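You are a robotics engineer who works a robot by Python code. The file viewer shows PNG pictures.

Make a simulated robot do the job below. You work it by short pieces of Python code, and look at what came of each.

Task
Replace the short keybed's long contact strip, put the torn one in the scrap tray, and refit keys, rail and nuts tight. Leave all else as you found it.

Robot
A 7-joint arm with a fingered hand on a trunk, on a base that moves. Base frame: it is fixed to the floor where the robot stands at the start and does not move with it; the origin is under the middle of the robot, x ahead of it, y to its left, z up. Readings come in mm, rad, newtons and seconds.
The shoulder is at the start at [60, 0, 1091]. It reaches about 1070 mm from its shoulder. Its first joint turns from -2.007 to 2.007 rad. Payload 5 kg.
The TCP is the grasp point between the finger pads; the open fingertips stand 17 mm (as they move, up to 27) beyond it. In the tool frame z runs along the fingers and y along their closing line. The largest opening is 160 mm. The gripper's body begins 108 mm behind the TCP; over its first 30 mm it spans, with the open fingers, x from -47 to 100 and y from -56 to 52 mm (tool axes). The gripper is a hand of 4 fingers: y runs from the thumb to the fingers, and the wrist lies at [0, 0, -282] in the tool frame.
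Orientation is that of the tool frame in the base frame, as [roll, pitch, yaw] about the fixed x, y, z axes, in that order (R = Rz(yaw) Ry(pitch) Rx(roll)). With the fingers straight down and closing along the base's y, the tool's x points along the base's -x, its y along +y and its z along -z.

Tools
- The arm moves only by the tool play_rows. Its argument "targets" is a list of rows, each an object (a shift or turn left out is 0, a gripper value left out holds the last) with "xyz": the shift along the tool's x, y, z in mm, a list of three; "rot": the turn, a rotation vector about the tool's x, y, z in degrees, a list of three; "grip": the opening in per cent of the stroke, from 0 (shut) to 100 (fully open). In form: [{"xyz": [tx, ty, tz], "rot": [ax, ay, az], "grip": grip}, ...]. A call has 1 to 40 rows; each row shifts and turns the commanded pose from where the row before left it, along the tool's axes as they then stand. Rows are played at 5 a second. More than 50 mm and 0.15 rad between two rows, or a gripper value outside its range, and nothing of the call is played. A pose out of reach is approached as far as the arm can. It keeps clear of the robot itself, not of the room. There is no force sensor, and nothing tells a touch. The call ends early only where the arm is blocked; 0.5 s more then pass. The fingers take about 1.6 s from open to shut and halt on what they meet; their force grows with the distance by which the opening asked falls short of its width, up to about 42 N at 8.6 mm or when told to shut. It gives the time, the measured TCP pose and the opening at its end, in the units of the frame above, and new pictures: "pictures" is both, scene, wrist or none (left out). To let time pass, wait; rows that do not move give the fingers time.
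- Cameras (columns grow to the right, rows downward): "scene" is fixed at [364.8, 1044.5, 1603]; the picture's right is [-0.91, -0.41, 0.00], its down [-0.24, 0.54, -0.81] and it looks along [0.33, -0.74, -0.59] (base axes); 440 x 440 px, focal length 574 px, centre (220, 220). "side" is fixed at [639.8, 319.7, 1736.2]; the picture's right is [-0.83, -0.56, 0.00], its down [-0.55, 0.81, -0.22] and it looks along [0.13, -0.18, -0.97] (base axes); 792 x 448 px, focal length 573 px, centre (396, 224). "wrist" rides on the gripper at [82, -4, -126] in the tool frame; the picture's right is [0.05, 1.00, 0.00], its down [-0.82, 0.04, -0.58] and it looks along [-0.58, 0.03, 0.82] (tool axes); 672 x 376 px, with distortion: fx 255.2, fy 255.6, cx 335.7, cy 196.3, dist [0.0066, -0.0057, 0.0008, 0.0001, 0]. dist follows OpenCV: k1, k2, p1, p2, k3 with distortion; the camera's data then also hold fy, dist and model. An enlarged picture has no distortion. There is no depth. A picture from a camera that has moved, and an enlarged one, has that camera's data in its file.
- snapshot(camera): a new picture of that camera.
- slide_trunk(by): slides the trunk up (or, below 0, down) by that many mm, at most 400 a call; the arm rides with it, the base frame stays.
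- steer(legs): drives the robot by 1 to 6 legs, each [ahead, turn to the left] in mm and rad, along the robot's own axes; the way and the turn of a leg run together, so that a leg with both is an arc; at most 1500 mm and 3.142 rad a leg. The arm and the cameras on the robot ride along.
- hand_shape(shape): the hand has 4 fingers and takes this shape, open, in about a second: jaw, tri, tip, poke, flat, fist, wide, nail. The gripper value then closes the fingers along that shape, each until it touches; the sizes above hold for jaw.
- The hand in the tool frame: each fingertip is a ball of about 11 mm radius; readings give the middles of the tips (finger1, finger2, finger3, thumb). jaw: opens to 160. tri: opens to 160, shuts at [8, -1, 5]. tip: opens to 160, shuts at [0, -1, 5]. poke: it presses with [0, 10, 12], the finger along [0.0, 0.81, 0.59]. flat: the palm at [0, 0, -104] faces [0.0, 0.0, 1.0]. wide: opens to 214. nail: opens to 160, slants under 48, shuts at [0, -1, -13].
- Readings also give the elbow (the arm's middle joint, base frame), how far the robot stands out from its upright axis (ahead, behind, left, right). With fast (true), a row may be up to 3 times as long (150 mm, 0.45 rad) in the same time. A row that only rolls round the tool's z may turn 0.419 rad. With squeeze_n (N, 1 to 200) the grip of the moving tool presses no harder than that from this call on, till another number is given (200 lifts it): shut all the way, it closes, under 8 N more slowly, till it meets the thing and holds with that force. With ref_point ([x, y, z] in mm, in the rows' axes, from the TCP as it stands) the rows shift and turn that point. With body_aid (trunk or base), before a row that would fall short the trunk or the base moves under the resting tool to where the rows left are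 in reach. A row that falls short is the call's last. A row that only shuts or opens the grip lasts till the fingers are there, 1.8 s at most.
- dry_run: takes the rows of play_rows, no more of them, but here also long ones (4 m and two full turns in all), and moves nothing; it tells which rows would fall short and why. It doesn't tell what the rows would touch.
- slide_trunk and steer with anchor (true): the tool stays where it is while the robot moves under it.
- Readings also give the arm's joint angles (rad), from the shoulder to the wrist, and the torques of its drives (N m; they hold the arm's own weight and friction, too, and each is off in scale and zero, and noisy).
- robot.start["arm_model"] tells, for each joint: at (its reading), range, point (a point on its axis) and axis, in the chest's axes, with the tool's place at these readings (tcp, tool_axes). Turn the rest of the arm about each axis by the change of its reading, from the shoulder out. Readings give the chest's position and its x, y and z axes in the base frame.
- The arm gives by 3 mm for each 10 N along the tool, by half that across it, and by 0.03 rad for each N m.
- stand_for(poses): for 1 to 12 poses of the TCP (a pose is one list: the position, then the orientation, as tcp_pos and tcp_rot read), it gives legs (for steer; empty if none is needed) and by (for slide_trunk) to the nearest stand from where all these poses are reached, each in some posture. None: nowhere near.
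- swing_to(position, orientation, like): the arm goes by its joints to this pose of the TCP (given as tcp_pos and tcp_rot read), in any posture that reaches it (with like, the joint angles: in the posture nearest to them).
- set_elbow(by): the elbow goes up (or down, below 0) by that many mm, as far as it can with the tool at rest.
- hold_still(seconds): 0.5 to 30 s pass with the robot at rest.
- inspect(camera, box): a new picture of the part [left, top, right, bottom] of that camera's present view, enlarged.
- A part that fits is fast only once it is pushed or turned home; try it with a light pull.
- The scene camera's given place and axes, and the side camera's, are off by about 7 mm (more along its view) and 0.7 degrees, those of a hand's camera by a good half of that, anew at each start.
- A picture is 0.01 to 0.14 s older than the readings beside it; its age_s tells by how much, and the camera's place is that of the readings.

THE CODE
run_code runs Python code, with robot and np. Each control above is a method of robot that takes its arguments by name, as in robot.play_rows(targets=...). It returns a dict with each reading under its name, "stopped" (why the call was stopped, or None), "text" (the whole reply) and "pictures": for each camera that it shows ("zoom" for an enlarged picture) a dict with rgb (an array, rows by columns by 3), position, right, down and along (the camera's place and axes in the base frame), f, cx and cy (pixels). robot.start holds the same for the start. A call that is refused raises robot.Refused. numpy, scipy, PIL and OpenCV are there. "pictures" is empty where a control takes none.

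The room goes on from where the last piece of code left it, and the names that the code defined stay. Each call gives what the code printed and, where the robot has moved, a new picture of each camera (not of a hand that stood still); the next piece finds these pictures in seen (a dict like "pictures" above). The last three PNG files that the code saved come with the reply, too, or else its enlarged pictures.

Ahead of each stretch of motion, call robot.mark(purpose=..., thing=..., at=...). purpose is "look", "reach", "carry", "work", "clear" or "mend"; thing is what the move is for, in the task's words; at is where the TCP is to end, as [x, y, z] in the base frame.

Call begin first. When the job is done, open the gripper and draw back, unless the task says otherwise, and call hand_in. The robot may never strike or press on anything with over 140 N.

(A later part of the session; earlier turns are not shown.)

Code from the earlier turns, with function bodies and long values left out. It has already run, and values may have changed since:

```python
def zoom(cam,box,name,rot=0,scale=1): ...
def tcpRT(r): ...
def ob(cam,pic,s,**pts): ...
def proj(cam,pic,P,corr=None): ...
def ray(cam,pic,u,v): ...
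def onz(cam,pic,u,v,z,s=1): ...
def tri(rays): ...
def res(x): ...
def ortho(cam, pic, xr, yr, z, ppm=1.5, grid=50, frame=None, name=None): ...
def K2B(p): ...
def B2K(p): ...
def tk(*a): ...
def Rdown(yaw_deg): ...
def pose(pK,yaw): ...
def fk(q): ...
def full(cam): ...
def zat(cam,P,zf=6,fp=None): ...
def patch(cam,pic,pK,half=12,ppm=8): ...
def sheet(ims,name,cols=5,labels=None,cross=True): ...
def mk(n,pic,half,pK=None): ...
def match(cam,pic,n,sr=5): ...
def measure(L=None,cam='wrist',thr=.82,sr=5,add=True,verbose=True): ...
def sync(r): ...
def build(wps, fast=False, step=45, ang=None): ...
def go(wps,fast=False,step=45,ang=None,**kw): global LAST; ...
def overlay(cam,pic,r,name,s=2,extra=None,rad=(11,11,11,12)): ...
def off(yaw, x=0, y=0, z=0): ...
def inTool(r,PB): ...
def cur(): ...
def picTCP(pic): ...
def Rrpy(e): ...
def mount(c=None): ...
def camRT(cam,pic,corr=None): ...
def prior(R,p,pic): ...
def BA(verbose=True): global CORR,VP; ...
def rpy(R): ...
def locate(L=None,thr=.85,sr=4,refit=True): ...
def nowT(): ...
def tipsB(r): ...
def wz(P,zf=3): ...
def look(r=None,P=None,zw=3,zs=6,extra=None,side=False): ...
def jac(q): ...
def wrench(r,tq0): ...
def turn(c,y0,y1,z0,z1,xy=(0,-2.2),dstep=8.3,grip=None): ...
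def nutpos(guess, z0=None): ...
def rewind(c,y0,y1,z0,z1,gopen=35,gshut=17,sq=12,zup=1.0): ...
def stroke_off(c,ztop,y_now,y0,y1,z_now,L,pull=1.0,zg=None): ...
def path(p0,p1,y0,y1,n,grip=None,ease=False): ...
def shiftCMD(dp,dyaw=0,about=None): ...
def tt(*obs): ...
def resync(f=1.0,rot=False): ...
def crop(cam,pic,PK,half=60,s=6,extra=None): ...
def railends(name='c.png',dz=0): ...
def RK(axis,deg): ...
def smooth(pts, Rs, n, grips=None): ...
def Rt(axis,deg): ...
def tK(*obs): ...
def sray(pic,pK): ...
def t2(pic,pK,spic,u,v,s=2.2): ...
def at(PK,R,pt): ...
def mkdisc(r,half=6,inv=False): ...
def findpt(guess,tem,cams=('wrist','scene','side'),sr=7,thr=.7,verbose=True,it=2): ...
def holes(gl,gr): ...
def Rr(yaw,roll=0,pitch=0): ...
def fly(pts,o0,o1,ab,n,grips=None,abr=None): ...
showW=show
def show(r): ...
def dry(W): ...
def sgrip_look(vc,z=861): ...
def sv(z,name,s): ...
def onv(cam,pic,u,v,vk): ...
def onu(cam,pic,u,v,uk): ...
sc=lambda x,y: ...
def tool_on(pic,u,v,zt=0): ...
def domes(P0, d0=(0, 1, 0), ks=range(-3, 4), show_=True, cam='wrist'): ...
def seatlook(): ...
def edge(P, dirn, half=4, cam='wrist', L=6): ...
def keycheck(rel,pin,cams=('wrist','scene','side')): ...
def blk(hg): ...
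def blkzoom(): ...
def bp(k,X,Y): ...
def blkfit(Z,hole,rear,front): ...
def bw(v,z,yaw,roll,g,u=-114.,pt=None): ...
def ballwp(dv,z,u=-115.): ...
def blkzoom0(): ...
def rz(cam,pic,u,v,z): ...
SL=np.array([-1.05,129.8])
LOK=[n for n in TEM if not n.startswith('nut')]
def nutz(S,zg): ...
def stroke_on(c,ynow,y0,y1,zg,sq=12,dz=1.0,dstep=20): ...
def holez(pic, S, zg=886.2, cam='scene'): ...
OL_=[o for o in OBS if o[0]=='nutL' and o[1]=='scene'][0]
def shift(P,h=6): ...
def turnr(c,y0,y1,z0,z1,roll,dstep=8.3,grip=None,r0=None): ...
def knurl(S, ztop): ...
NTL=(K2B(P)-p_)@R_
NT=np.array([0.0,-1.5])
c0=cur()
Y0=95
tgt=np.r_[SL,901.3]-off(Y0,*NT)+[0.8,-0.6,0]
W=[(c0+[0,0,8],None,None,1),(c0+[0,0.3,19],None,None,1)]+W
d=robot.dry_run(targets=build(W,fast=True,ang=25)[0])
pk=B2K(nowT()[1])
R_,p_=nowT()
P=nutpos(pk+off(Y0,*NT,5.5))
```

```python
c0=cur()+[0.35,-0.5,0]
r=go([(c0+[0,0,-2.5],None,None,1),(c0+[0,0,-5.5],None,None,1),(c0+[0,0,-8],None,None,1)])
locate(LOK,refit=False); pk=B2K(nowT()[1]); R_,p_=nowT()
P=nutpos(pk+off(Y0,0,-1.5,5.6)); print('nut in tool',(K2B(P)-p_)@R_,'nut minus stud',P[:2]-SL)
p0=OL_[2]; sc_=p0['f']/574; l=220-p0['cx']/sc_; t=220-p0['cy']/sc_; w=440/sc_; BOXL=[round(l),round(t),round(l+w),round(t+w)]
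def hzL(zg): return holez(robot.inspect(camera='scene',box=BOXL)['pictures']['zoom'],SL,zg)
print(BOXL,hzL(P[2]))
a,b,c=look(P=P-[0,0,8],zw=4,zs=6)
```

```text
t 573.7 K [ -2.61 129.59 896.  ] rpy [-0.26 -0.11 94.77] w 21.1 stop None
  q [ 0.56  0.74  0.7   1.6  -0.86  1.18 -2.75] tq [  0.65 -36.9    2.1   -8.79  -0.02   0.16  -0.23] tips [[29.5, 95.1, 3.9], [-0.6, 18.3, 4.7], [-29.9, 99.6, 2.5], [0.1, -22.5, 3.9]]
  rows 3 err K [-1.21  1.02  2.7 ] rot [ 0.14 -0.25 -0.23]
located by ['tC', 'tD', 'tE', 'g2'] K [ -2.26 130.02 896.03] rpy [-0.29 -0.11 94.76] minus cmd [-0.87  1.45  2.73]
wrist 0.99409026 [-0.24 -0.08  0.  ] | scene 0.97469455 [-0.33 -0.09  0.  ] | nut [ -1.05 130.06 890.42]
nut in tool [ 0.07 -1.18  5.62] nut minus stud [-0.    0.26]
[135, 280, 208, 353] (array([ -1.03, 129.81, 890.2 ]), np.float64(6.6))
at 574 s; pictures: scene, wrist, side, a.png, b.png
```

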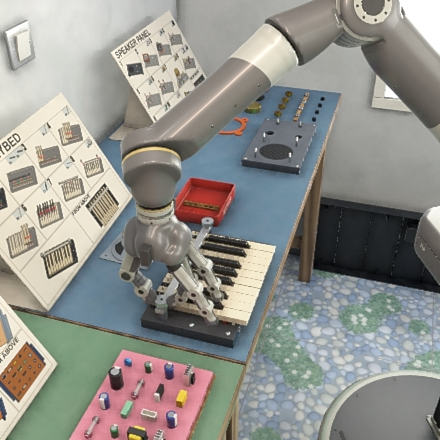

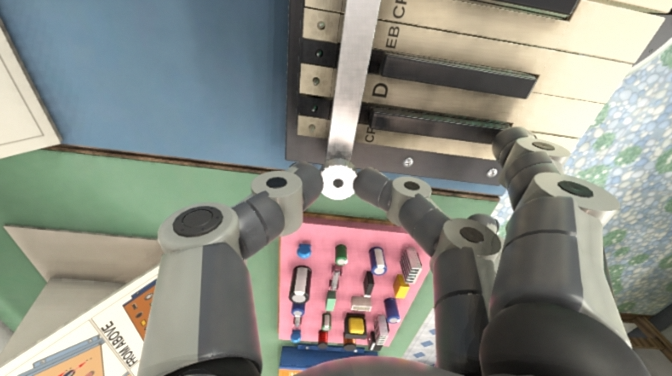

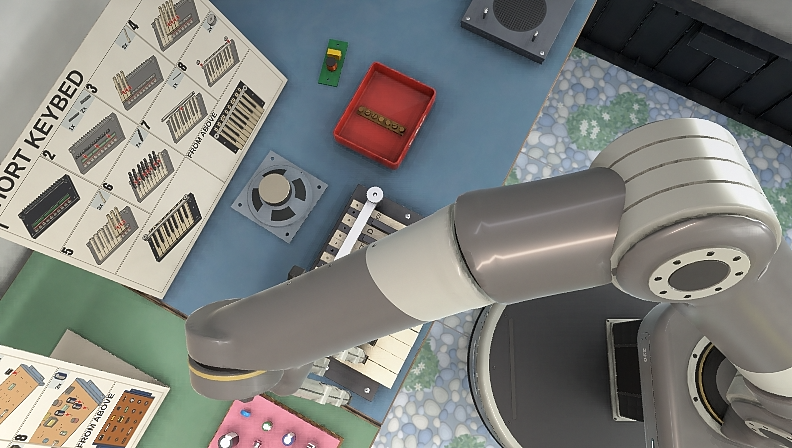

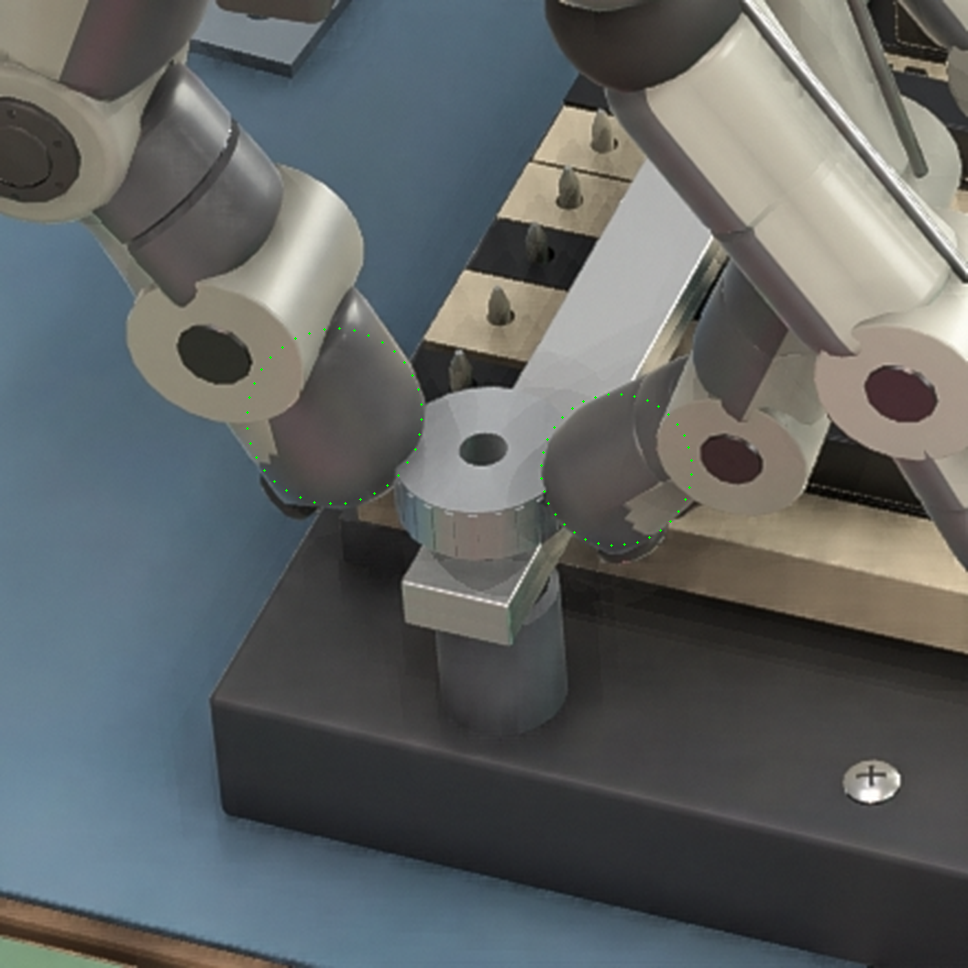

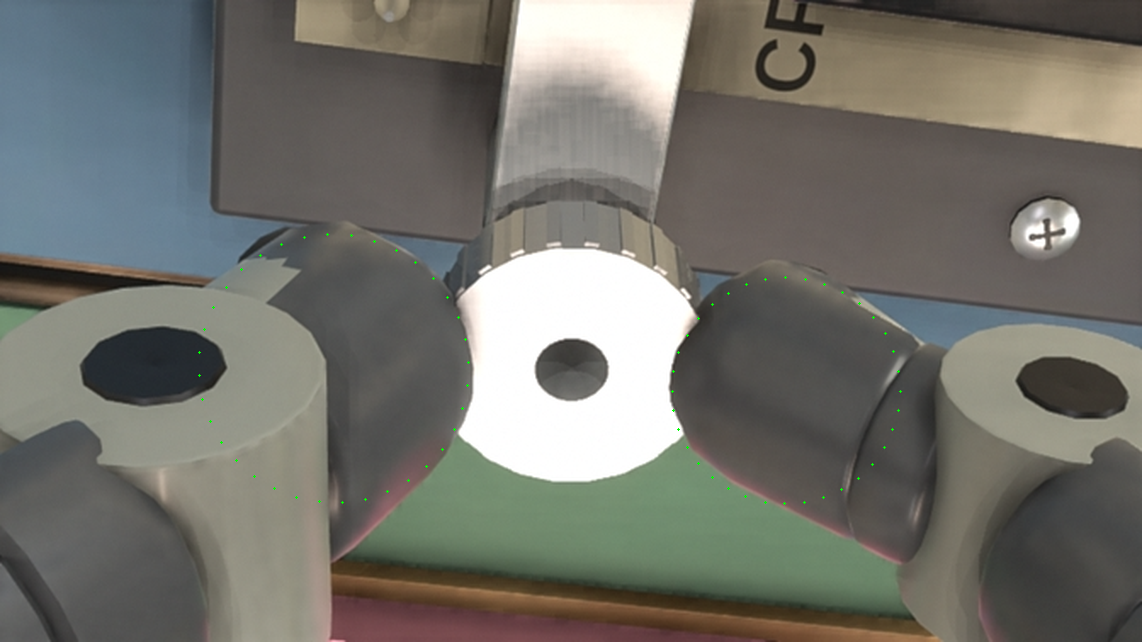

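```python
cc=(cur()+off(Y0,*NT))[:2]; z0=cur()[2]; print(cc,z0)
W=turn(cc,Y0,Y0-24,z0,z0-0.7,xy=NT,dstep=12)+turn(cc,Y0-24,-270,z0-0.7,z0-1.5,xy=NT,dstep=20)
print(robot.dry_run(targets=build(W,fast=True)[0])['text'][:60])
robot.mark(purpose='work',thing='left nut',at=K2B(np.r_[SL,892.]).tolist())
r=go(W,fast=True)
locate(LOK,refit=False); R_,p_=nowT(); h=hzL(889.2); print(h,'nut in tool',(K2B(h[0])-p_)@R_)
a,b,c=look(P=np.r_[SL,881],zw=4,zs=6)
```

```text
[  0.1 128.7] 893.3000000000009
every row is in reach
fingertips at the last pose, as now be
t 578.0 K [ -2.52 129.48 895.5 ] rpy [-0.32 -0.23 89.67] w 20.9 stop None
  q [-0.41  0.73 -0.68  1.6   0.2   1.17  2.88] tq [  0.65 -36.62  -6.44  -8.24  -0.28   0.66  -0.24] tips [[29.5, 95.1, 3.9], [-0.6, 18.3, 4.7], [-29.9, 99.6, 2.5], [-0.6, -22.6, 2.9]]
  rows 20 err K [-1.12  0.78  3.7 ] rot [ 0.23 -0.32 -0.33]
located by ['tC', 'tD', 'tE', 'g2'] K [ -2.14 129.91 895.51] rpy [-0.34 -0.28 89.69] minus cmd [-0.74  1.21  3.71]
(array([ -1.03, 129.81, 889.21]), np.float64(6.62)) nut in tool [ 0.13 -1.07  6.3 ]
at 578 s; pictures: scene, wrist, side, a.png, b.png
```

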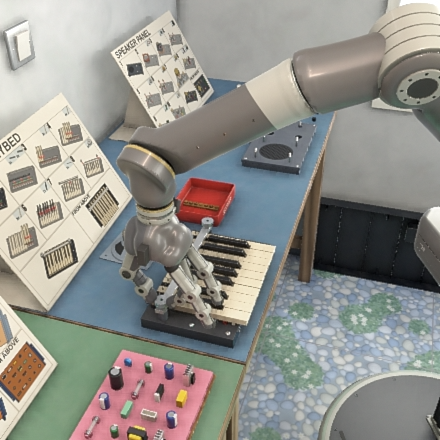

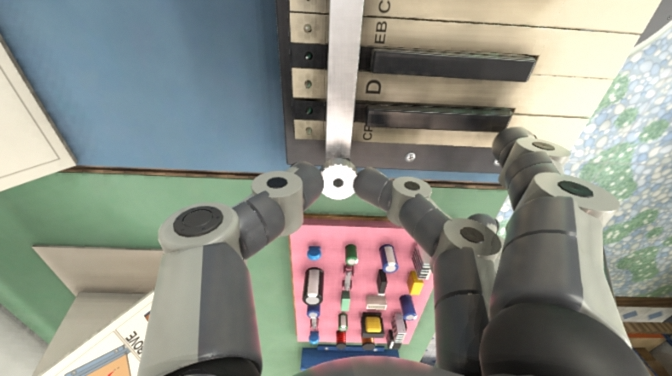

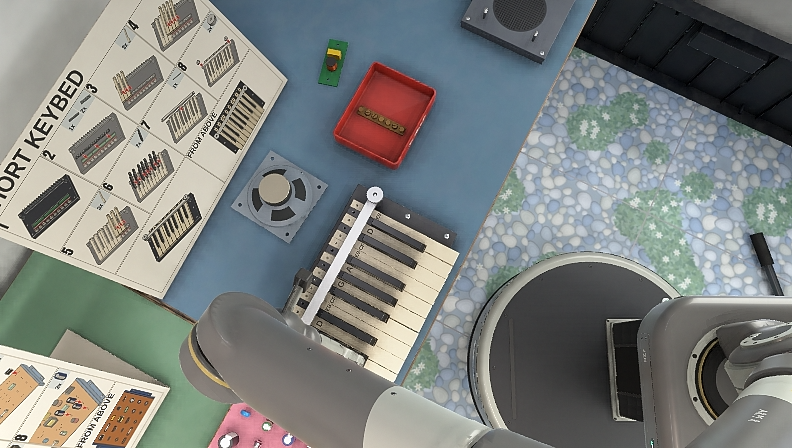

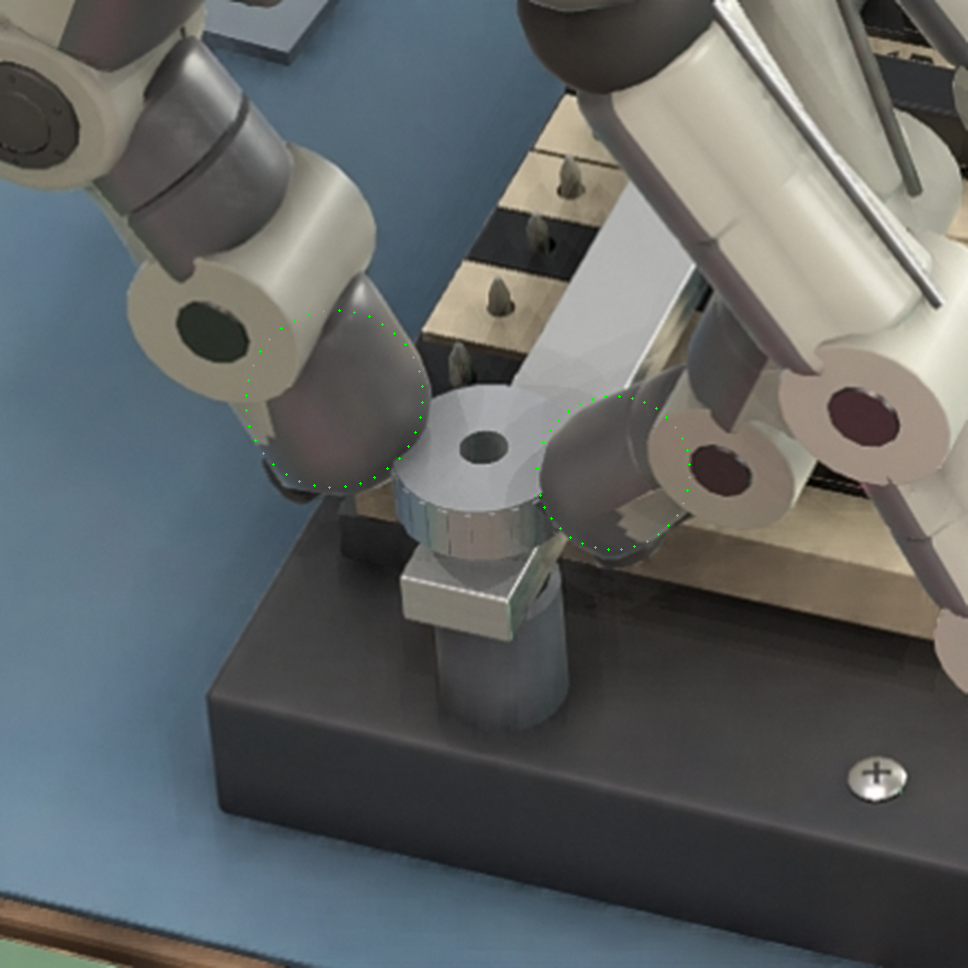

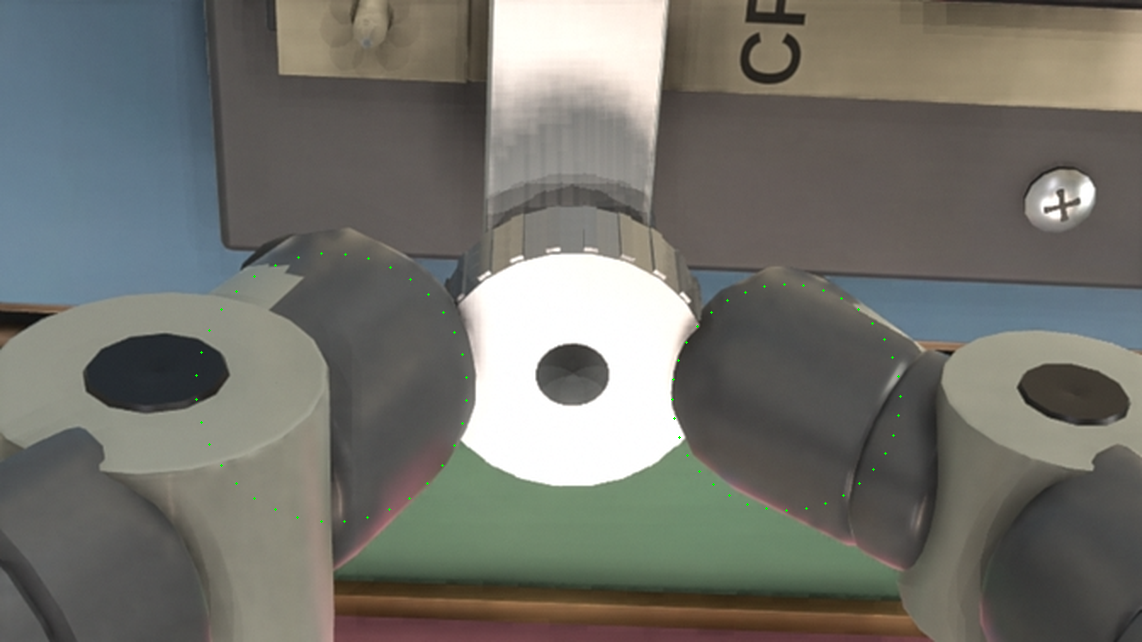

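```python
ccL=np.array([0.0,128.8])
def stroke_on2(c,ynow,y0,y1,zt,zrew,sq=12,dz=1.0):
    W=[(None,None,32,1)]+turn(c,ynow,y0,zrew,zrew,xy=(0,-1.3),dstep=24,grip=35)
    r=go(W,fast=True,ang=25,squeeze_n=sq)
    e=B2K(nowT()[1])[2]-cur()[2]; zg=zt-e; print('offset',round(e,1),'cmd',round(zg,1))
    pe=np.r_[c,zg]-off(y0,y=-1.3)
    r=go([(pe,y0,31,1),(None,None,17,1)],squeeze_n=sq)
    r=go(turn(c,y0,y1,zg,zg-dz,xy=(0,-1.3),dstep=20),fast=True)
    return r,e
r,e=stroke_on2(ccL,-270,95,-270,893.2,893.5)
h=hzL(888.2); print(h)
if h[0][2]<888.6 and not r['stopped']:
    r,e=stroke_on2(ccL,-270,95,-270,892.8,894.2-max(e,0)*0.6)
    h=hzL(887.2); print(h)
locate(LOK,refit=False)
a,b,c=look(P=np.r_[SL,881],zw=4,zs=6)
```

```text
t 582.5 K [ -3.39 130.69 895.7 ] rpy [-0.21 -0.06 95.35] w 35.5 stop None
  q [ 0.55  0.73  0.69  1.6  -0.85  1.18 -2.77] tq [  0.44 -36.75   1.73  -9.36   0.     0.19  -0.19] tips [[30.1, 124.9, -14.7], [0.5, 27.0, 6.3], [-29.3, 124.1, -14.9], [-0.5, -29.7, 4.0]]
  rows 17 err K [-2.09  2.    2.2 ] rot [ 0.08 -0.2   0.35]
offset 2.6 cmd 890.6
t 583.9 K [ -2.5  129.68 892.1 ] rpy [-0.26 -0.11 94.89] w 20.8 stop None
  q [ 0.54  0.74  0.69  1.6  -0.85  1.17 -2.76] tq [  0.1  -37.58   2.64  -9.07   0.15   0.78  -0.31] tips [[30.4, 111.6, -4.7], [0.4, 17.8, 5.6], [-30.0, 111.2, -4.6], [0.4, -22.8, 3.9]]
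  rows 2 err K [-1.2   0.99  1.46] rot [ 0.14 -0.25 -0.11]
t 588.2 K [ -2.07 130.74 890.5 ] rpy [-0.26 -0.46 89.56] w 20.2 stop None
  q [-0.43  0.74 -0.7   1.6   0.23  1.17  2.86] tq [  0.24 -36.02  -6.9   -8.12  -0.16   0.7   -0.19] tips [[30.3, 94.8, 5.4], [-0.6, 19.3, 4.8], [-30.0, 94.0, 3.6], [-0.3, -22.5, 3.5]]
  rows 19 err K [-0.77  1.94  0.86] rot [ 0.46 -0.26 -0.44]
(array([ -1.03, 129.81, 888.19]), np.float64(6.6))
t 592.9 K [ -2.85 129.22 894.1 ] rpy [ 0.03 -0.23 95.29] w 33.8 stop None
  q [ 0.54  0.73  0.68  1.59 -0.83  1.18 -2.78] tq [  0.37 -36.78   1.88  -9.94   0.01   0.15  -0.17] tips [[29.8, 118.5, -9.9], [0.6, 27.8, 6.0], [-29.9, 122.2, -12.2], [-0.1, -30.3, 4.5]]
  rows 17 err K [-1.56  0.53  1.44] rot [0.23 0.05 0.29]
offset 1.4 cmd 891.4
t 594.3 K [ -2.19 129.75 893.1 ] rpy [ 0.21 -0.17 94.72] w 21.1 stop None
  q [ 0.54  0.73  0.67  1.59 -0.83  1.18 -2.77] tq [  0.19 -37.58   1.99  -9.58   0.05   0.62  -0.26] tips [[29.5, 106.8, -1.5], [-0.1, 18.3, 5.9], [-30.1, 111.0, -3.8], [0.4, -22.7, 3.1]]
  rows 2 err K [-0.89  1.06  1.66] rot [ 0.15  0.22 -0.28]
t 598.6 K [ -2.   130.53 891.  ] rpy [-0.21 -0.4  89.73] w 20.5 stop None
  q [-0.46  0.76 -0.76  1.6   0.27  1.2   2.82] tq [  0.47 -36.84  -6.58  -9.04  -0.02   0.62  -0.25] tips [[30.0, 105.7, 0.4], [-0.1, 18.3, 5.9], [-30.6, 94.5, 4.5], [0.2, -23.5, 3.8]]
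  rows 19 err K [-0.7   1.73  0.56] rot [ 0.4  -0.21 -0.27]
(array([ -1.03, 129.81, 887.2 ]), np.float64(6.6))
located by ['tC', 'tD', 'tE'] K [ -1.89 129.97 892.13] rpy [-0.22 -0.31 89.77] minus cmd [-0.59  1.17  1.7 ]
at 599 s; pictures: scene, wrist, side, a.png, b.png
```

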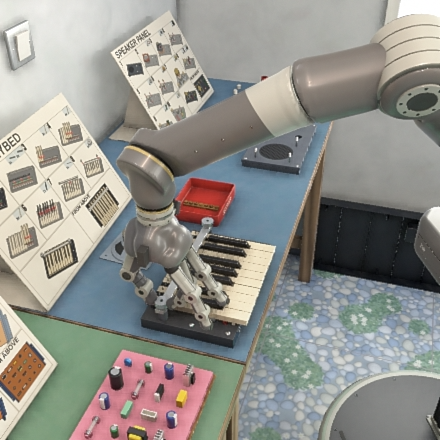

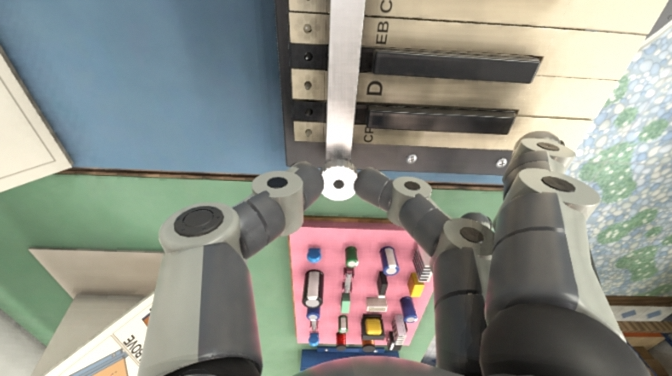

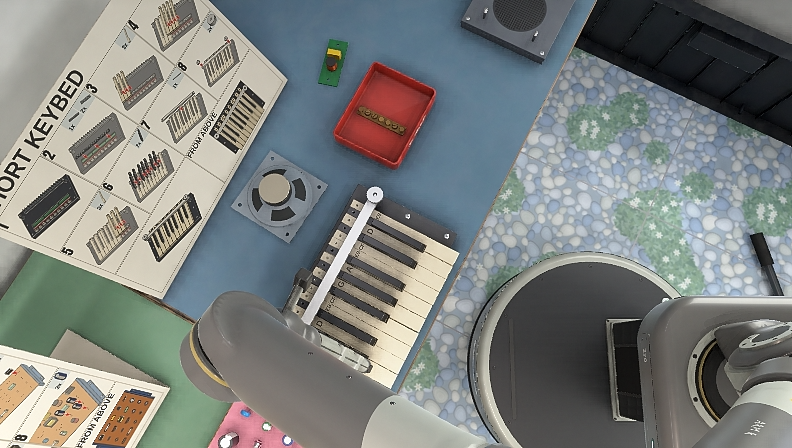

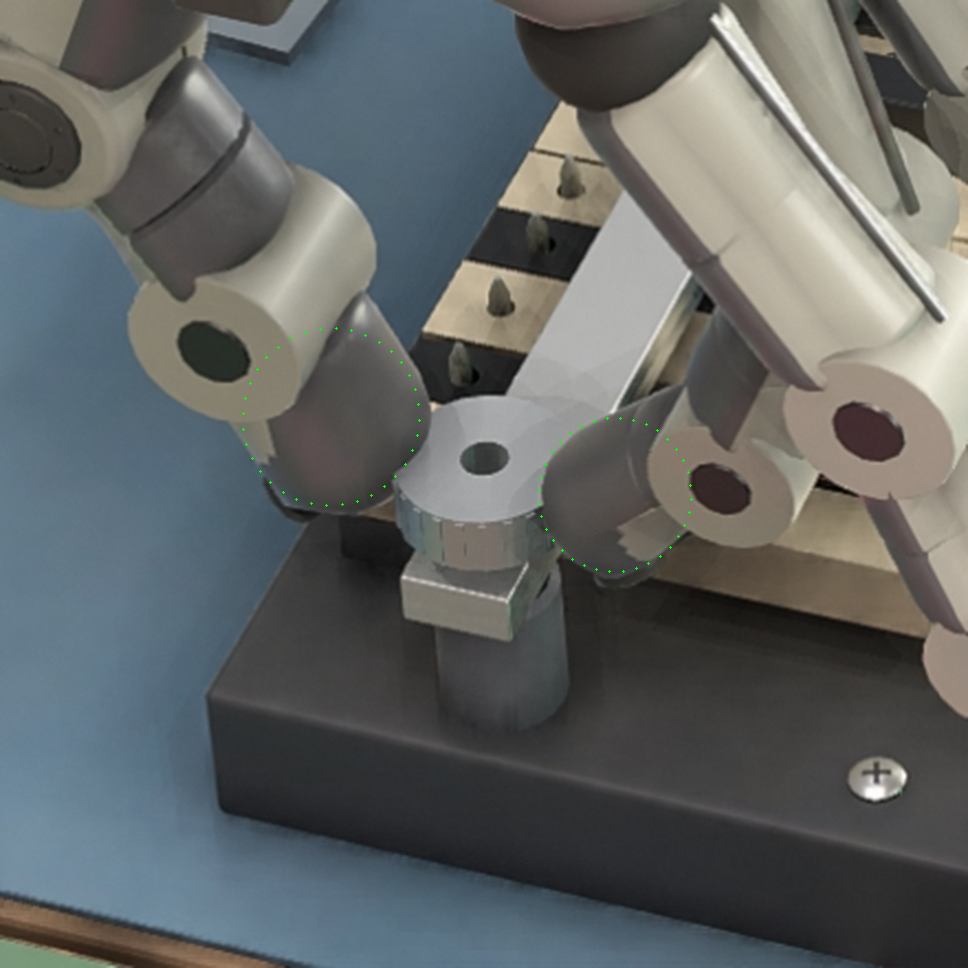

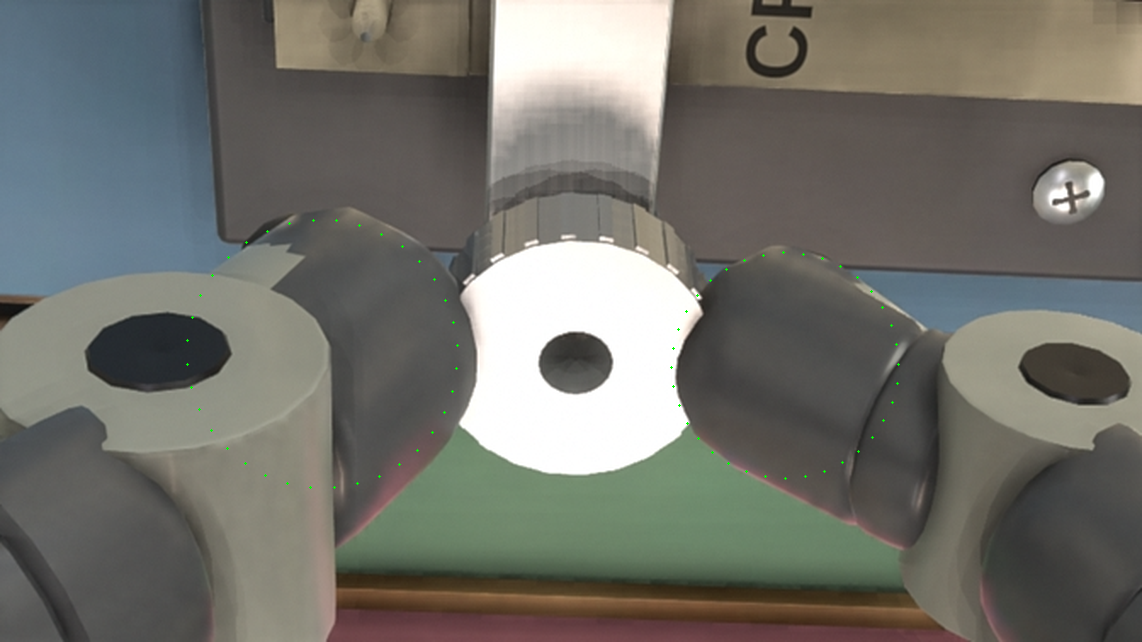

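```python
r,e=stroke_on2(ccL,-270,95,-228,892.5,893.2,dz=0.9)
h=hzL(886.3); print(h)
locate(LOK,refit=False); print(knurl(SL,h[0][2])[:2])
a,b,c=look(P=np.r_[SL,881],zw=4,zs=6)
```

```text
t 603.2 K [ -2.93 130.33 894.6 ] rpy [-0.09 -0.23 95.29] w 34.9 stop None
  q [ 0.52  0.72  0.65  1.6  -0.81  1.16 -2.79] tq [  0.12 -37.35   1.58  -9.83   0.01   0.38  -0.19] tips [[30.2, 123.7, -14.4], [0.0, 27.8, 5.8], [-29.6, 124.1, -14.3], [-0.3, -29.4, 3.8]]
  rows 17 err K [-1.63  1.65  1.4 ] rot [ 0.24 -0.07  0.29]
offset 1.0 cmd 891.5
t 604.7 K [ -3.03 129.44 892.3 ] rpy [ 0.03 -0.34 94.66] w 23.2 stop None
  q [ 0.52  0.72  0.65  1.6  -0.81  1.16 -2.78] tq [  0.   -38.3    2.1   -9.26   0.13   0.65  -0.23] tips [[29.3, 110.6, -4.3], [-0.1, 18.0, 4.6], [-30.1, 108.1, -1.7], [-0.2, -22.9, 4.2]]
  rows 2 err K [-1.73  0.75  0.8 ] rot [ 0.34  0.06 -0.34]
t 608.5 K [ -2.48 128.07 891.6 ] rpy [ -0.38  -0.23 131.5 ] w 22.3 stop None
  q [-0.35  0.71 -0.58  1.6   0.15  1.14  2.2 ] tq [  0.31 -35.18  -6.31  -8.23  -0.22   0.42  -0.25] tips [[30.3, 96.7, 4.0], [-0.1, 18.0, 4.6], [-30.1, 101.8, 1.8], [-0.1, -23.8, 2.8]]
  rows 17 err K [-1.51  0.14  1.  ] rot [ 0.42 -0.13 -0.5 ]
(array([ -1.03, 129.81, 886.32]), np.float64(6.59))
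located by ['tC', 'tD', 'tE', 'tF', 'tG'] K [ -1.68 129.29 891.75] rpy [ -0.39  -0.29 131.53] minus cmd [-0.72  1.36  1.15]
(2.2, 33.4)
at 609 s; pictures: scene, wrist, side, a.png, b.png
```

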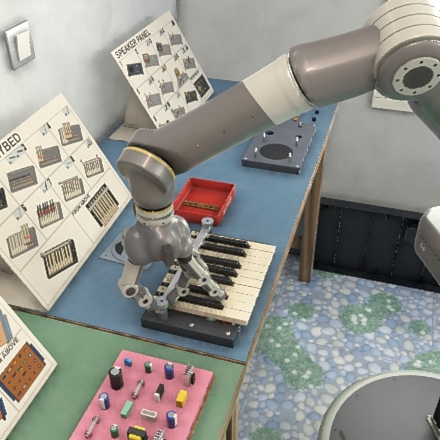

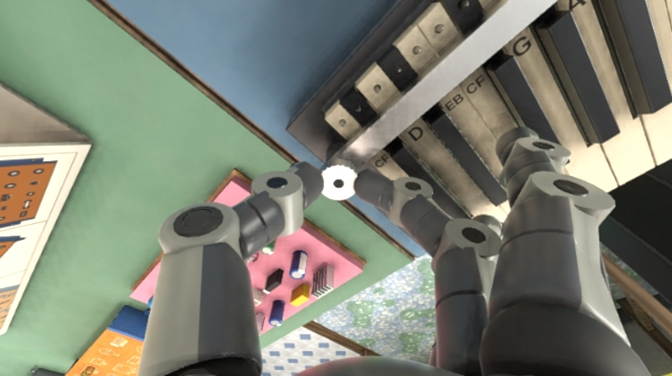

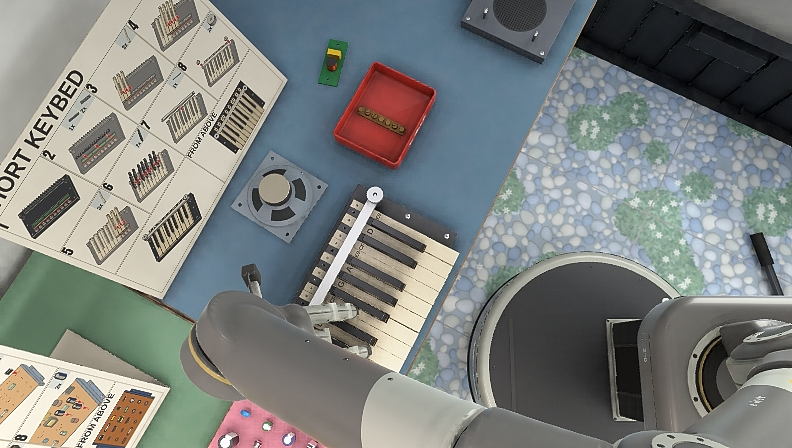

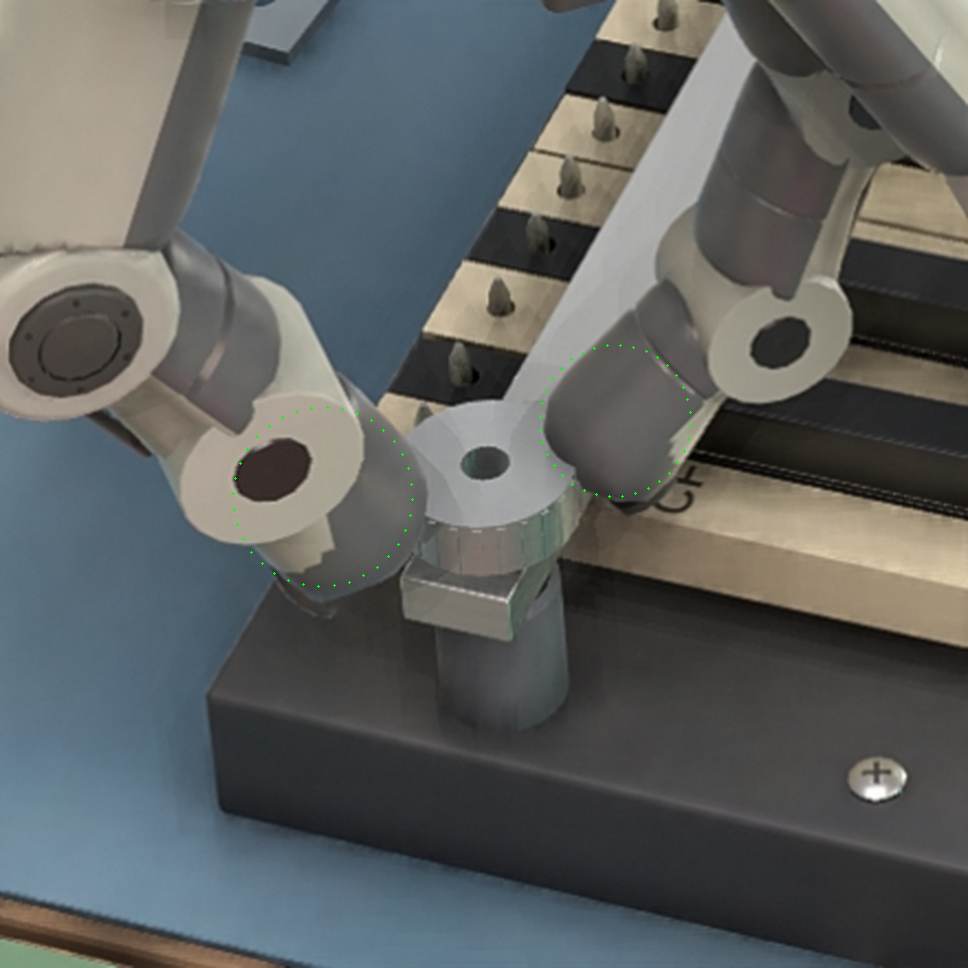

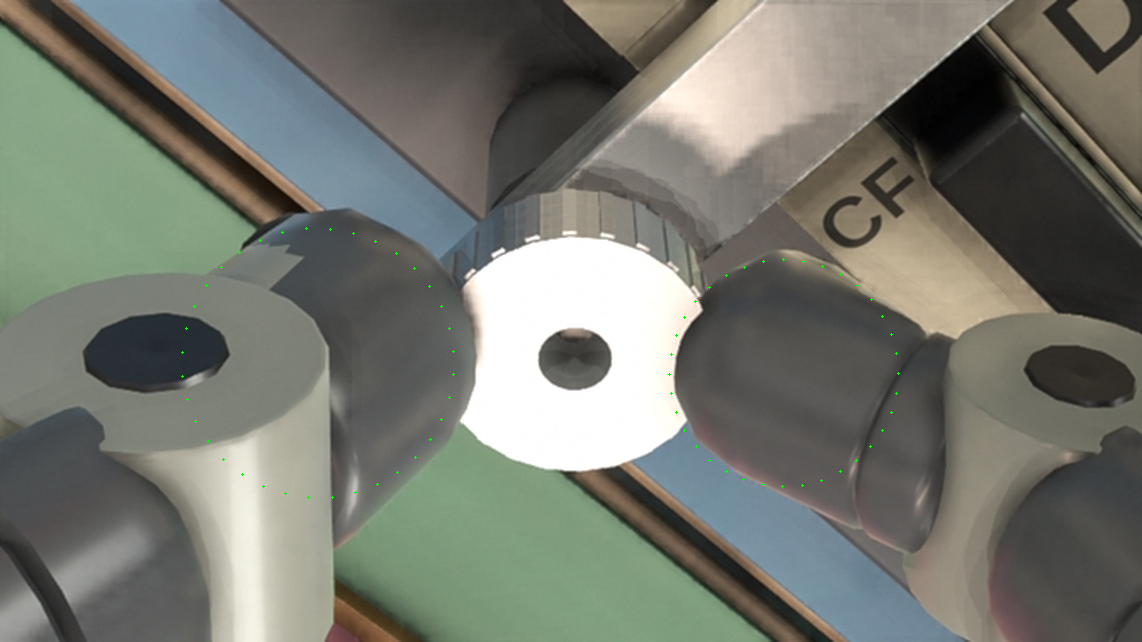

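```python
zc=886.3; Rq=Rr(-228,2.5); pe=at(np.r_[ccL,zc-4],Rq,[0,-1.3,4])
r=go([(None,None,31,1),(pe,Rq,31,2),(None,None,31,1),(None,None,15,1)],squeeze_n=22)
locate(LOK,refit=False); R_,p_=nowT(); print('nut in tool',(K2B(np.r_[SL,886.3])-p_)@R_)
ph=knurl(SL,886.3)[0]; print('phase',ph); y=-228; still=0
dz_=((K2B(np.r_[SL,886.3])-p_)@R_)[2]
while y>-278 and still<2 and dz_<3.2:
    r=go(turnr(ccL,y,y-10,zc,zc,2.5,dstep=5.1)); y-=10
    k=knurl(SL,886.25); mv=(ph-k[0]+2.5)%15-2.5; ph=k[0]; still=still+1 if mv<2 else 0
    print('yaw',y,'phase',k[:2],'nut turned',round(mv,1),'j7',r['joint torques'][6],hzL(886.2))
    if r['stopped']: break
a,b,c=look(P=np.r_[SL,881],zw=4,zs=6)
```

```text
t 611.4 K [ -1.49 129.67 885.6 ] rpy [  2.27  -0.06 131.84] w 21.7 stop None
  q [-0.35  0.74 -0.59  1.56  0.11  1.2   2.2 ] tq [  0.49 -39.81  -6.5   -9.52  -0.22   0.39  -0.25] tips [[30.6, 108.7, -2.8], [-0.1, 18.0, 4.6], [-29.9, 108.8, -2.1], [-0.1, -23.8, 2.8]]
  rows 5 err K [-0.66  1.62 -0.75] rot [ 0.2  -0.13 -0.16]
located by ['tC', 'tD', 'tE', 'tF', 'tG'] K [ -1.86 129.66 886.05] rpy [  2.31   0.01 131.78] minus cmd [-1.03  1.62 -0.3 ]
nut in tool [ 0.44 -0.69 -0.28]
phase 2.1
t 612.9 K [ -1.46 129.97 885.7 ] rpy [  2.5    0.11 122.28] w 21.6 stop None
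  q [-0.35  0.75 -0.6   1.55  0.12  1.21  2.35] tq [  0.17 -42.61  -7.16 -11.05  -0.06   0.39  -0.31] tips [[30.2, 95.0, 3.8], [-0.1, 18.0, 4.6], [-29.7, 97.9, 3.4], [0.0, -22.1, 3.9]]
  rows 2 err K [-0.5   1.76 -0.65] rot [-0.1  -0.06  0.28]
yaw -238 phase (8.8, 23.6) nut turned 8.3 j7 -0.31 (array([ -1.03, 129.81, 886.25]), np.float64(6.59))
t 613.7 K [ -1.34 130.15 885.8 ] rpy [  2.21   0.11 112.08] w 21.6 stop None
  q [-0.38  0.76 -0.65  1.55  0.16  1.23  2.49] tq [  0.34 -40.76  -7.25 -11.02  -0.07   0.2   -0.19] tips [[30.2, 95.0, 3.8], [-0.1, 18.0, 4.6], [-29.7, 97.9, 3.4], [0.0, -22.1, 3.9]]
  rows 2 err K [-0.29  1.77 -0.55] rot [ 0.   -0.31  0.08]
yaw -248 phase (13.8, 25.5) nut turned 10.0 j7 -0.19 (array([ -1.03, 129.81, 886.2 ]), np.float64(6.58))
t 615.3 K [ -1.97 129.02 885.1 ] rpy [  2.38  -0.23 101.88] w 21.6 stop None
  q [-0.4   0.78 -0.69  1.55  0.2   1.25  2.63] tq [  0.24 -42.52  -7.59 -11.24   0.02   0.35  -0.23] tips [[30.2, 95.0, 3.8], [-0.1, 18.0, 4.6], [-29.7, 97.9, 3.4], [0.0, -22.1, 3.9]]
  rows 2 err K [-0.87  0.45 -1.25] rot [ 0.25 -0.07 -0.12]
yaw -258 phase (3.6, 33.6) nut turned 10.2 j7 -0.23 (array([ -1.02, 129.81, 886.19]), np.float64(6.6))
t 616.3 K [ -2.06 129.13 885.4 ] rpy [ 2.38 -0.23 91.74] w 21.6 stop None
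  q [-0.43  0.79 -0.73  1.56  0.24  1.26  2.77] tq [  0.04 -41.73  -7.59  -9.81  -0.02   1.16  -0.14] tips [[30.2, 95.0, 3.8], [-0.1, 18.0, 4.6], [-29.7, 97.9, 3.4], [0.0, -22.1, 3.9]]
  rows 2 err K [-0.93  0.37 -0.95] rot [ 0.23 -0.11 -0.26]
yaw -268 phase (8.9, 28.4) nut turned 9.7 j7 -0.14 (array([ -1.02, 129.81, 886.15]), np.float64(6.57))
t 617.0 K [ -1.93 129.32 885.3 ] rpy [ 2.67 -0.17 81.94] w 21.6 stop None
  q [-0.48  0.83 -0.83  1.56  0.32  1.3   2.86] tq [  0.03 -41.17  -8.4   -9.32  -0.11   0.85  -0.27] tips [[30.2, 95.0, 3.8], [-0.1, 18.0, 4.6], [-29.7, 97.9, 3.4], [0.0, -22.1, 3.9]]
  rows 2 err K [-0.82  0.36 -1.05] rot [ 0.19  0.14 -0.06]
yaw -278 phase (14.1, 17.6) nut turned 9.8 j7 -0.27 (array([ -1.02, 129.81, 886.13]), np.float64(6.6))
at 617 s; pictures: scene, wrist, side, a.png, b.png
```

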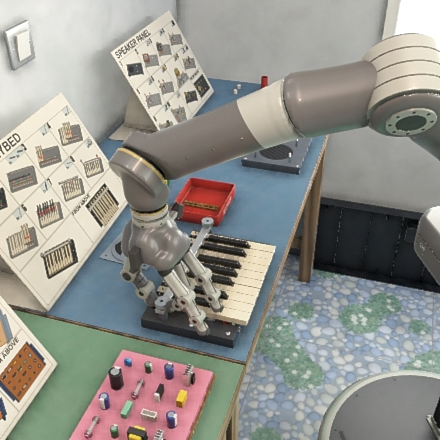

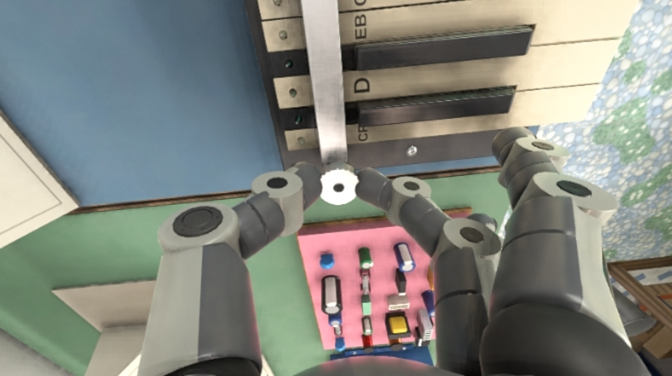

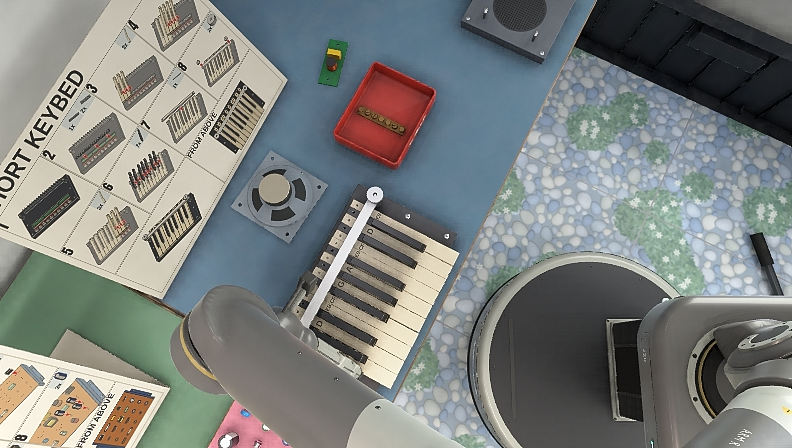

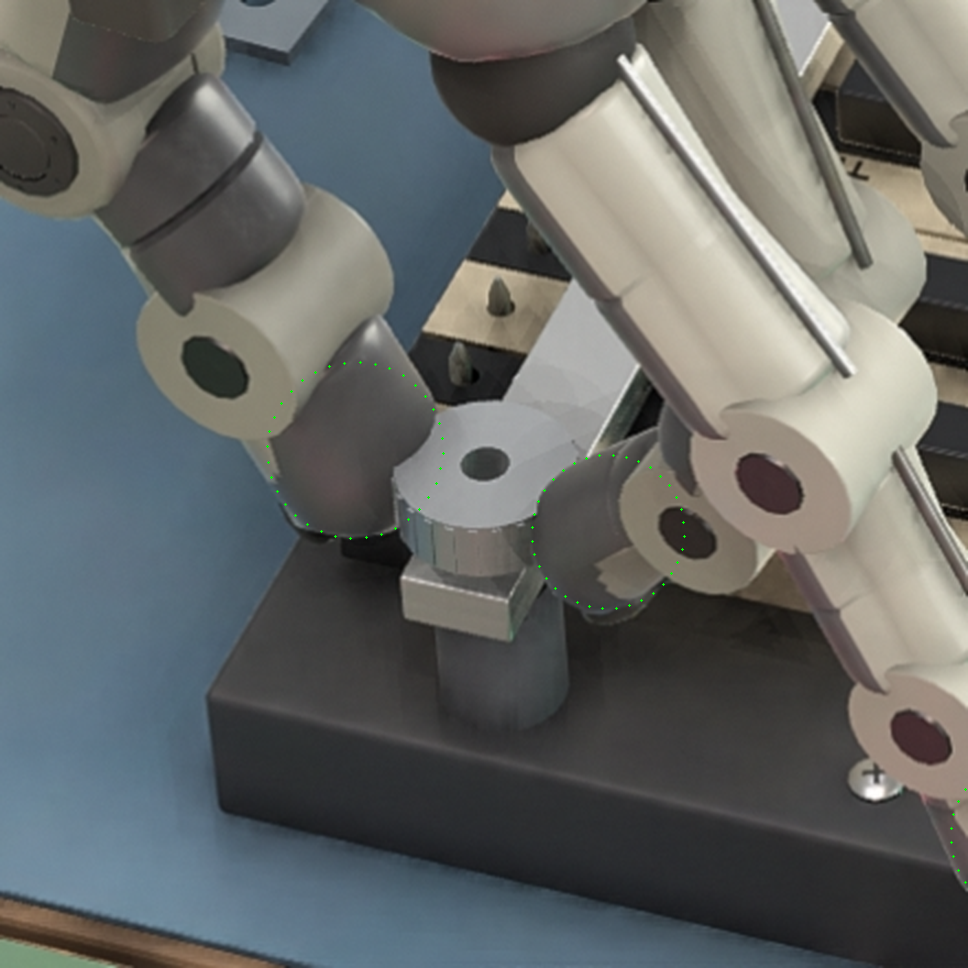

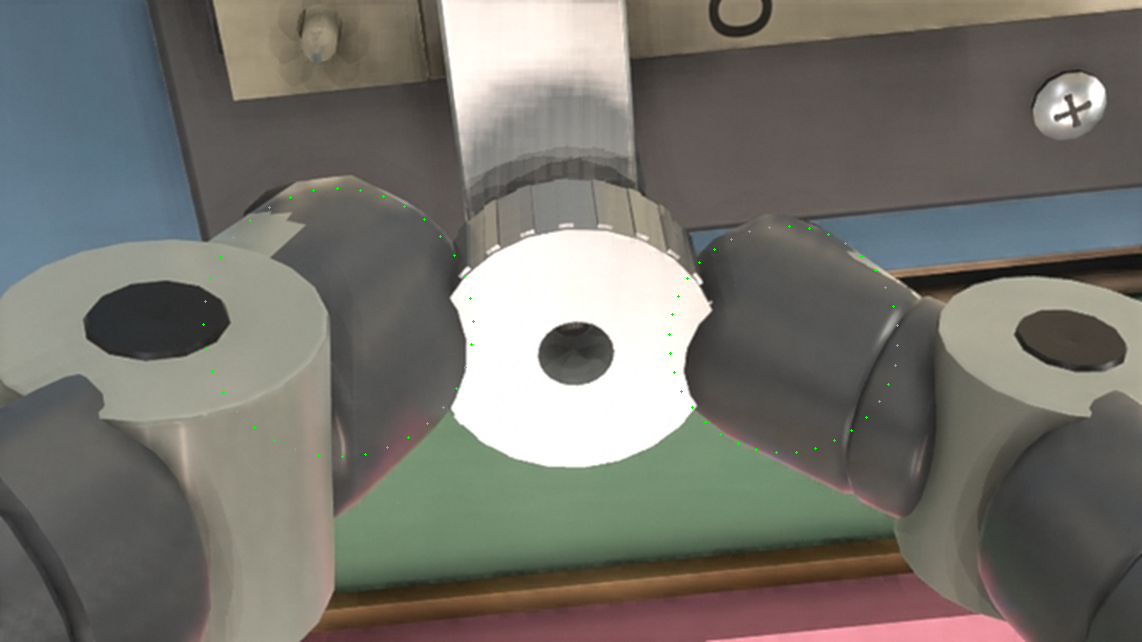

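```python
zc=886.6
r=go([(None,None,31,1)]+turnr(ccL,-278,-229,zc,zc,2.5,dstep=17,grip=32)+[(None,None,31,1),(None,None,15,1)],fast=True,squeeze_n=22)
locate(LOK,refit=False); R_,p_=nowT(); dz_=((K2B(np.r_[SL,886.2])-p_)@R_)[2]; print('depth',dz_)
ph=knurl(SL,886.15)[0]; print('phase',ph); y=-229; still=0
while y>-278 and still<2 and dz_<3.2:
    r=go(turnr(ccL,y,y-10,zc,zc,2.5,dstep=5.1)); y-=10
    k=knurl(SL,886.1); mv=(ph-k[0]+2.5)%15-2.5; ph=k[0]; still=still+1 if mv<2 else 0
    print('yaw',y,'phase',k[:2],'nut turned',round(mv,1),'j7',r['joint torques'][6],hzL(886.1))
    if r['stopped']: break
a,b,c=look(P=np.r_[SL,881],zw=4,zs=6)
```

```text
t 620.7 K [ -1.69 130.6  887.1 ] rpy [  2.21  -0.23 130.87] w 20.0 stop None
  q [-0.38  0.75 -0.64  1.55  0.15  1.22  2.18] tq [  0.99 -38.6   -7.15  -8.55  -0.56   0.53  -0.29] tips [[30.2, 95.0, 3.8], [0.4, 17.8, 6.0], [-29.6, 97.4, 2.9], [0.0, -22.1, 3.9]]
  rows 6 err K [-0.84  2.53  0.45] rot [ 0.36 -0.07 -0.13]
located by ['tC', 'tD', 'tE', 'tF', 'tG'] K [ -1.55 130.03 887.35] rpy [  2.21  -0.2  130.87] minus cmd [-0.7   1.97  0.69]
depth 1.136017739155796
phase 14.5
t 621.5 K [ -1.79 130.61 887.1 ] rpy [  1.92  -0.23 121.13] w 20.0 stop None
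  q [-0.4   0.77 -0.68  1.56  0.18  1.23  2.32] tq [  1.26 -38.31  -8.28  -7.91  -0.59   0.5   -0.23] tips [[30.2, 95.0, 3.8], [0.4, 17.8, 6.0], [-30.5, 95.2, 4.0], [0.0, -22.1, 3.9]]
  rows 2 err K [-0.82  2.39  0.45] rot [ 0.49 -0.37  0.13]
yaw -239 phase (7.1, 26.9) nut turned 7.4 j7 -0.23 (array([ -1.03, 129.81, 886.09]), np.float64(6.59))
t 622.3 K [ -1.85 130.92 887.1 ] rpy [  2.33  -0.23 110.99] w 20.0 stop None
  q [-0.42  0.78 -0.72  1.55  0.22  1.25  2.45] tq [  0.32 -37.47  -7.56  -8.06  -0.33   1.16  -0.17] tips [[30.2, 95.0, 3.8], [0.4, 17.8, 6.0], [-30.5, 95.2, 4.0], [0.0, -22.1, 3.9]]
  rows 2 err K [-0.8   2.52  0.45] rot [ 0.28 -0.08 -0.01]
yaw -249 phase (12.6, 27.5) nut turned 9.5 j7 -0.17 (array([ -1.03, 129.81, 886.05]), np.float64(6.61))
t 623.1 K [ -1.83 131.12 887.1 ] rpy [  2.21  -0.4  101.08] w 20.0 stop None
  q [-0.44  0.8  -0.76  1.56  0.26  1.27  2.59] tq [ -0.08 -37.37  -7.52  -7.79  -0.18   0.98  -0.14] tips [[30.2, 95.0, 3.8], [0.4, 17.8, 6.0], [-30.5, 95.2, 4.0], [0.0, -22.1, 3.9]]
  rows 2 err K [-0.73  2.53  0.45] rot [ 0.45 -0.21  0.08]
yaw -259 phase (3.2, 31.6) nut turned 9.4 j7 -0.14 (array([ -1.02, 129.81, 886.03]), np.float64(6.6))
t 623.9 K [ -1.04 130.12 887.  ] rpy [ 2.55 -0.06 90.76] w 20.0 stop None
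  q [-0.47  0.82 -0.81  1.55  0.29  1.3   2.73] tq [  0.4  -38.33  -8.14  -8.09  -0.23   1.11  -0.12] tips [[30.2, 95.0, 3.8], [0.4, 17.8, 6.0], [-30.5, 95.2, 4.0], [0.0, -22.1, 3.9]]
  rows 2 err K [0.09 1.34 0.35] rot [ 0.06  0.06 -0.24]
yaw -269 phase (9.0, 24.4) nut turned 9.2 j7 -0.12 (array([ -1.03, 129.81, 886.03]), np.float64(6.6))
t 624.6 K [ -0.95 130.01 886.9 ] rpy [ 2.38 -0.11 81.14] w 20.0 stop None
  q [-0.52  0.86 -0.89  1.56  0.36  1.33  2.84] tq [ -0.25 -37.99  -8.18  -7.72   0.01   1.3   -0.17] tips [[30.2, 95.0, 3.8], [0.4, 17.8, 6.0], [-30.5, 95.2, 4.0], [0.0, -22.1, 3.9]]
  rows 2 err K [0.16 1.03 0.25] rot [ 0.1  -0.13  0.14]
yaw -279 phase (1.5, 17.5) nut turned 7.5 j7 -0.17 (array([ -1.03, 129.81, 886.01]), np.float64(6.59))
at 625 s; pictures: scene, wrist, side, a.png, b.png
```

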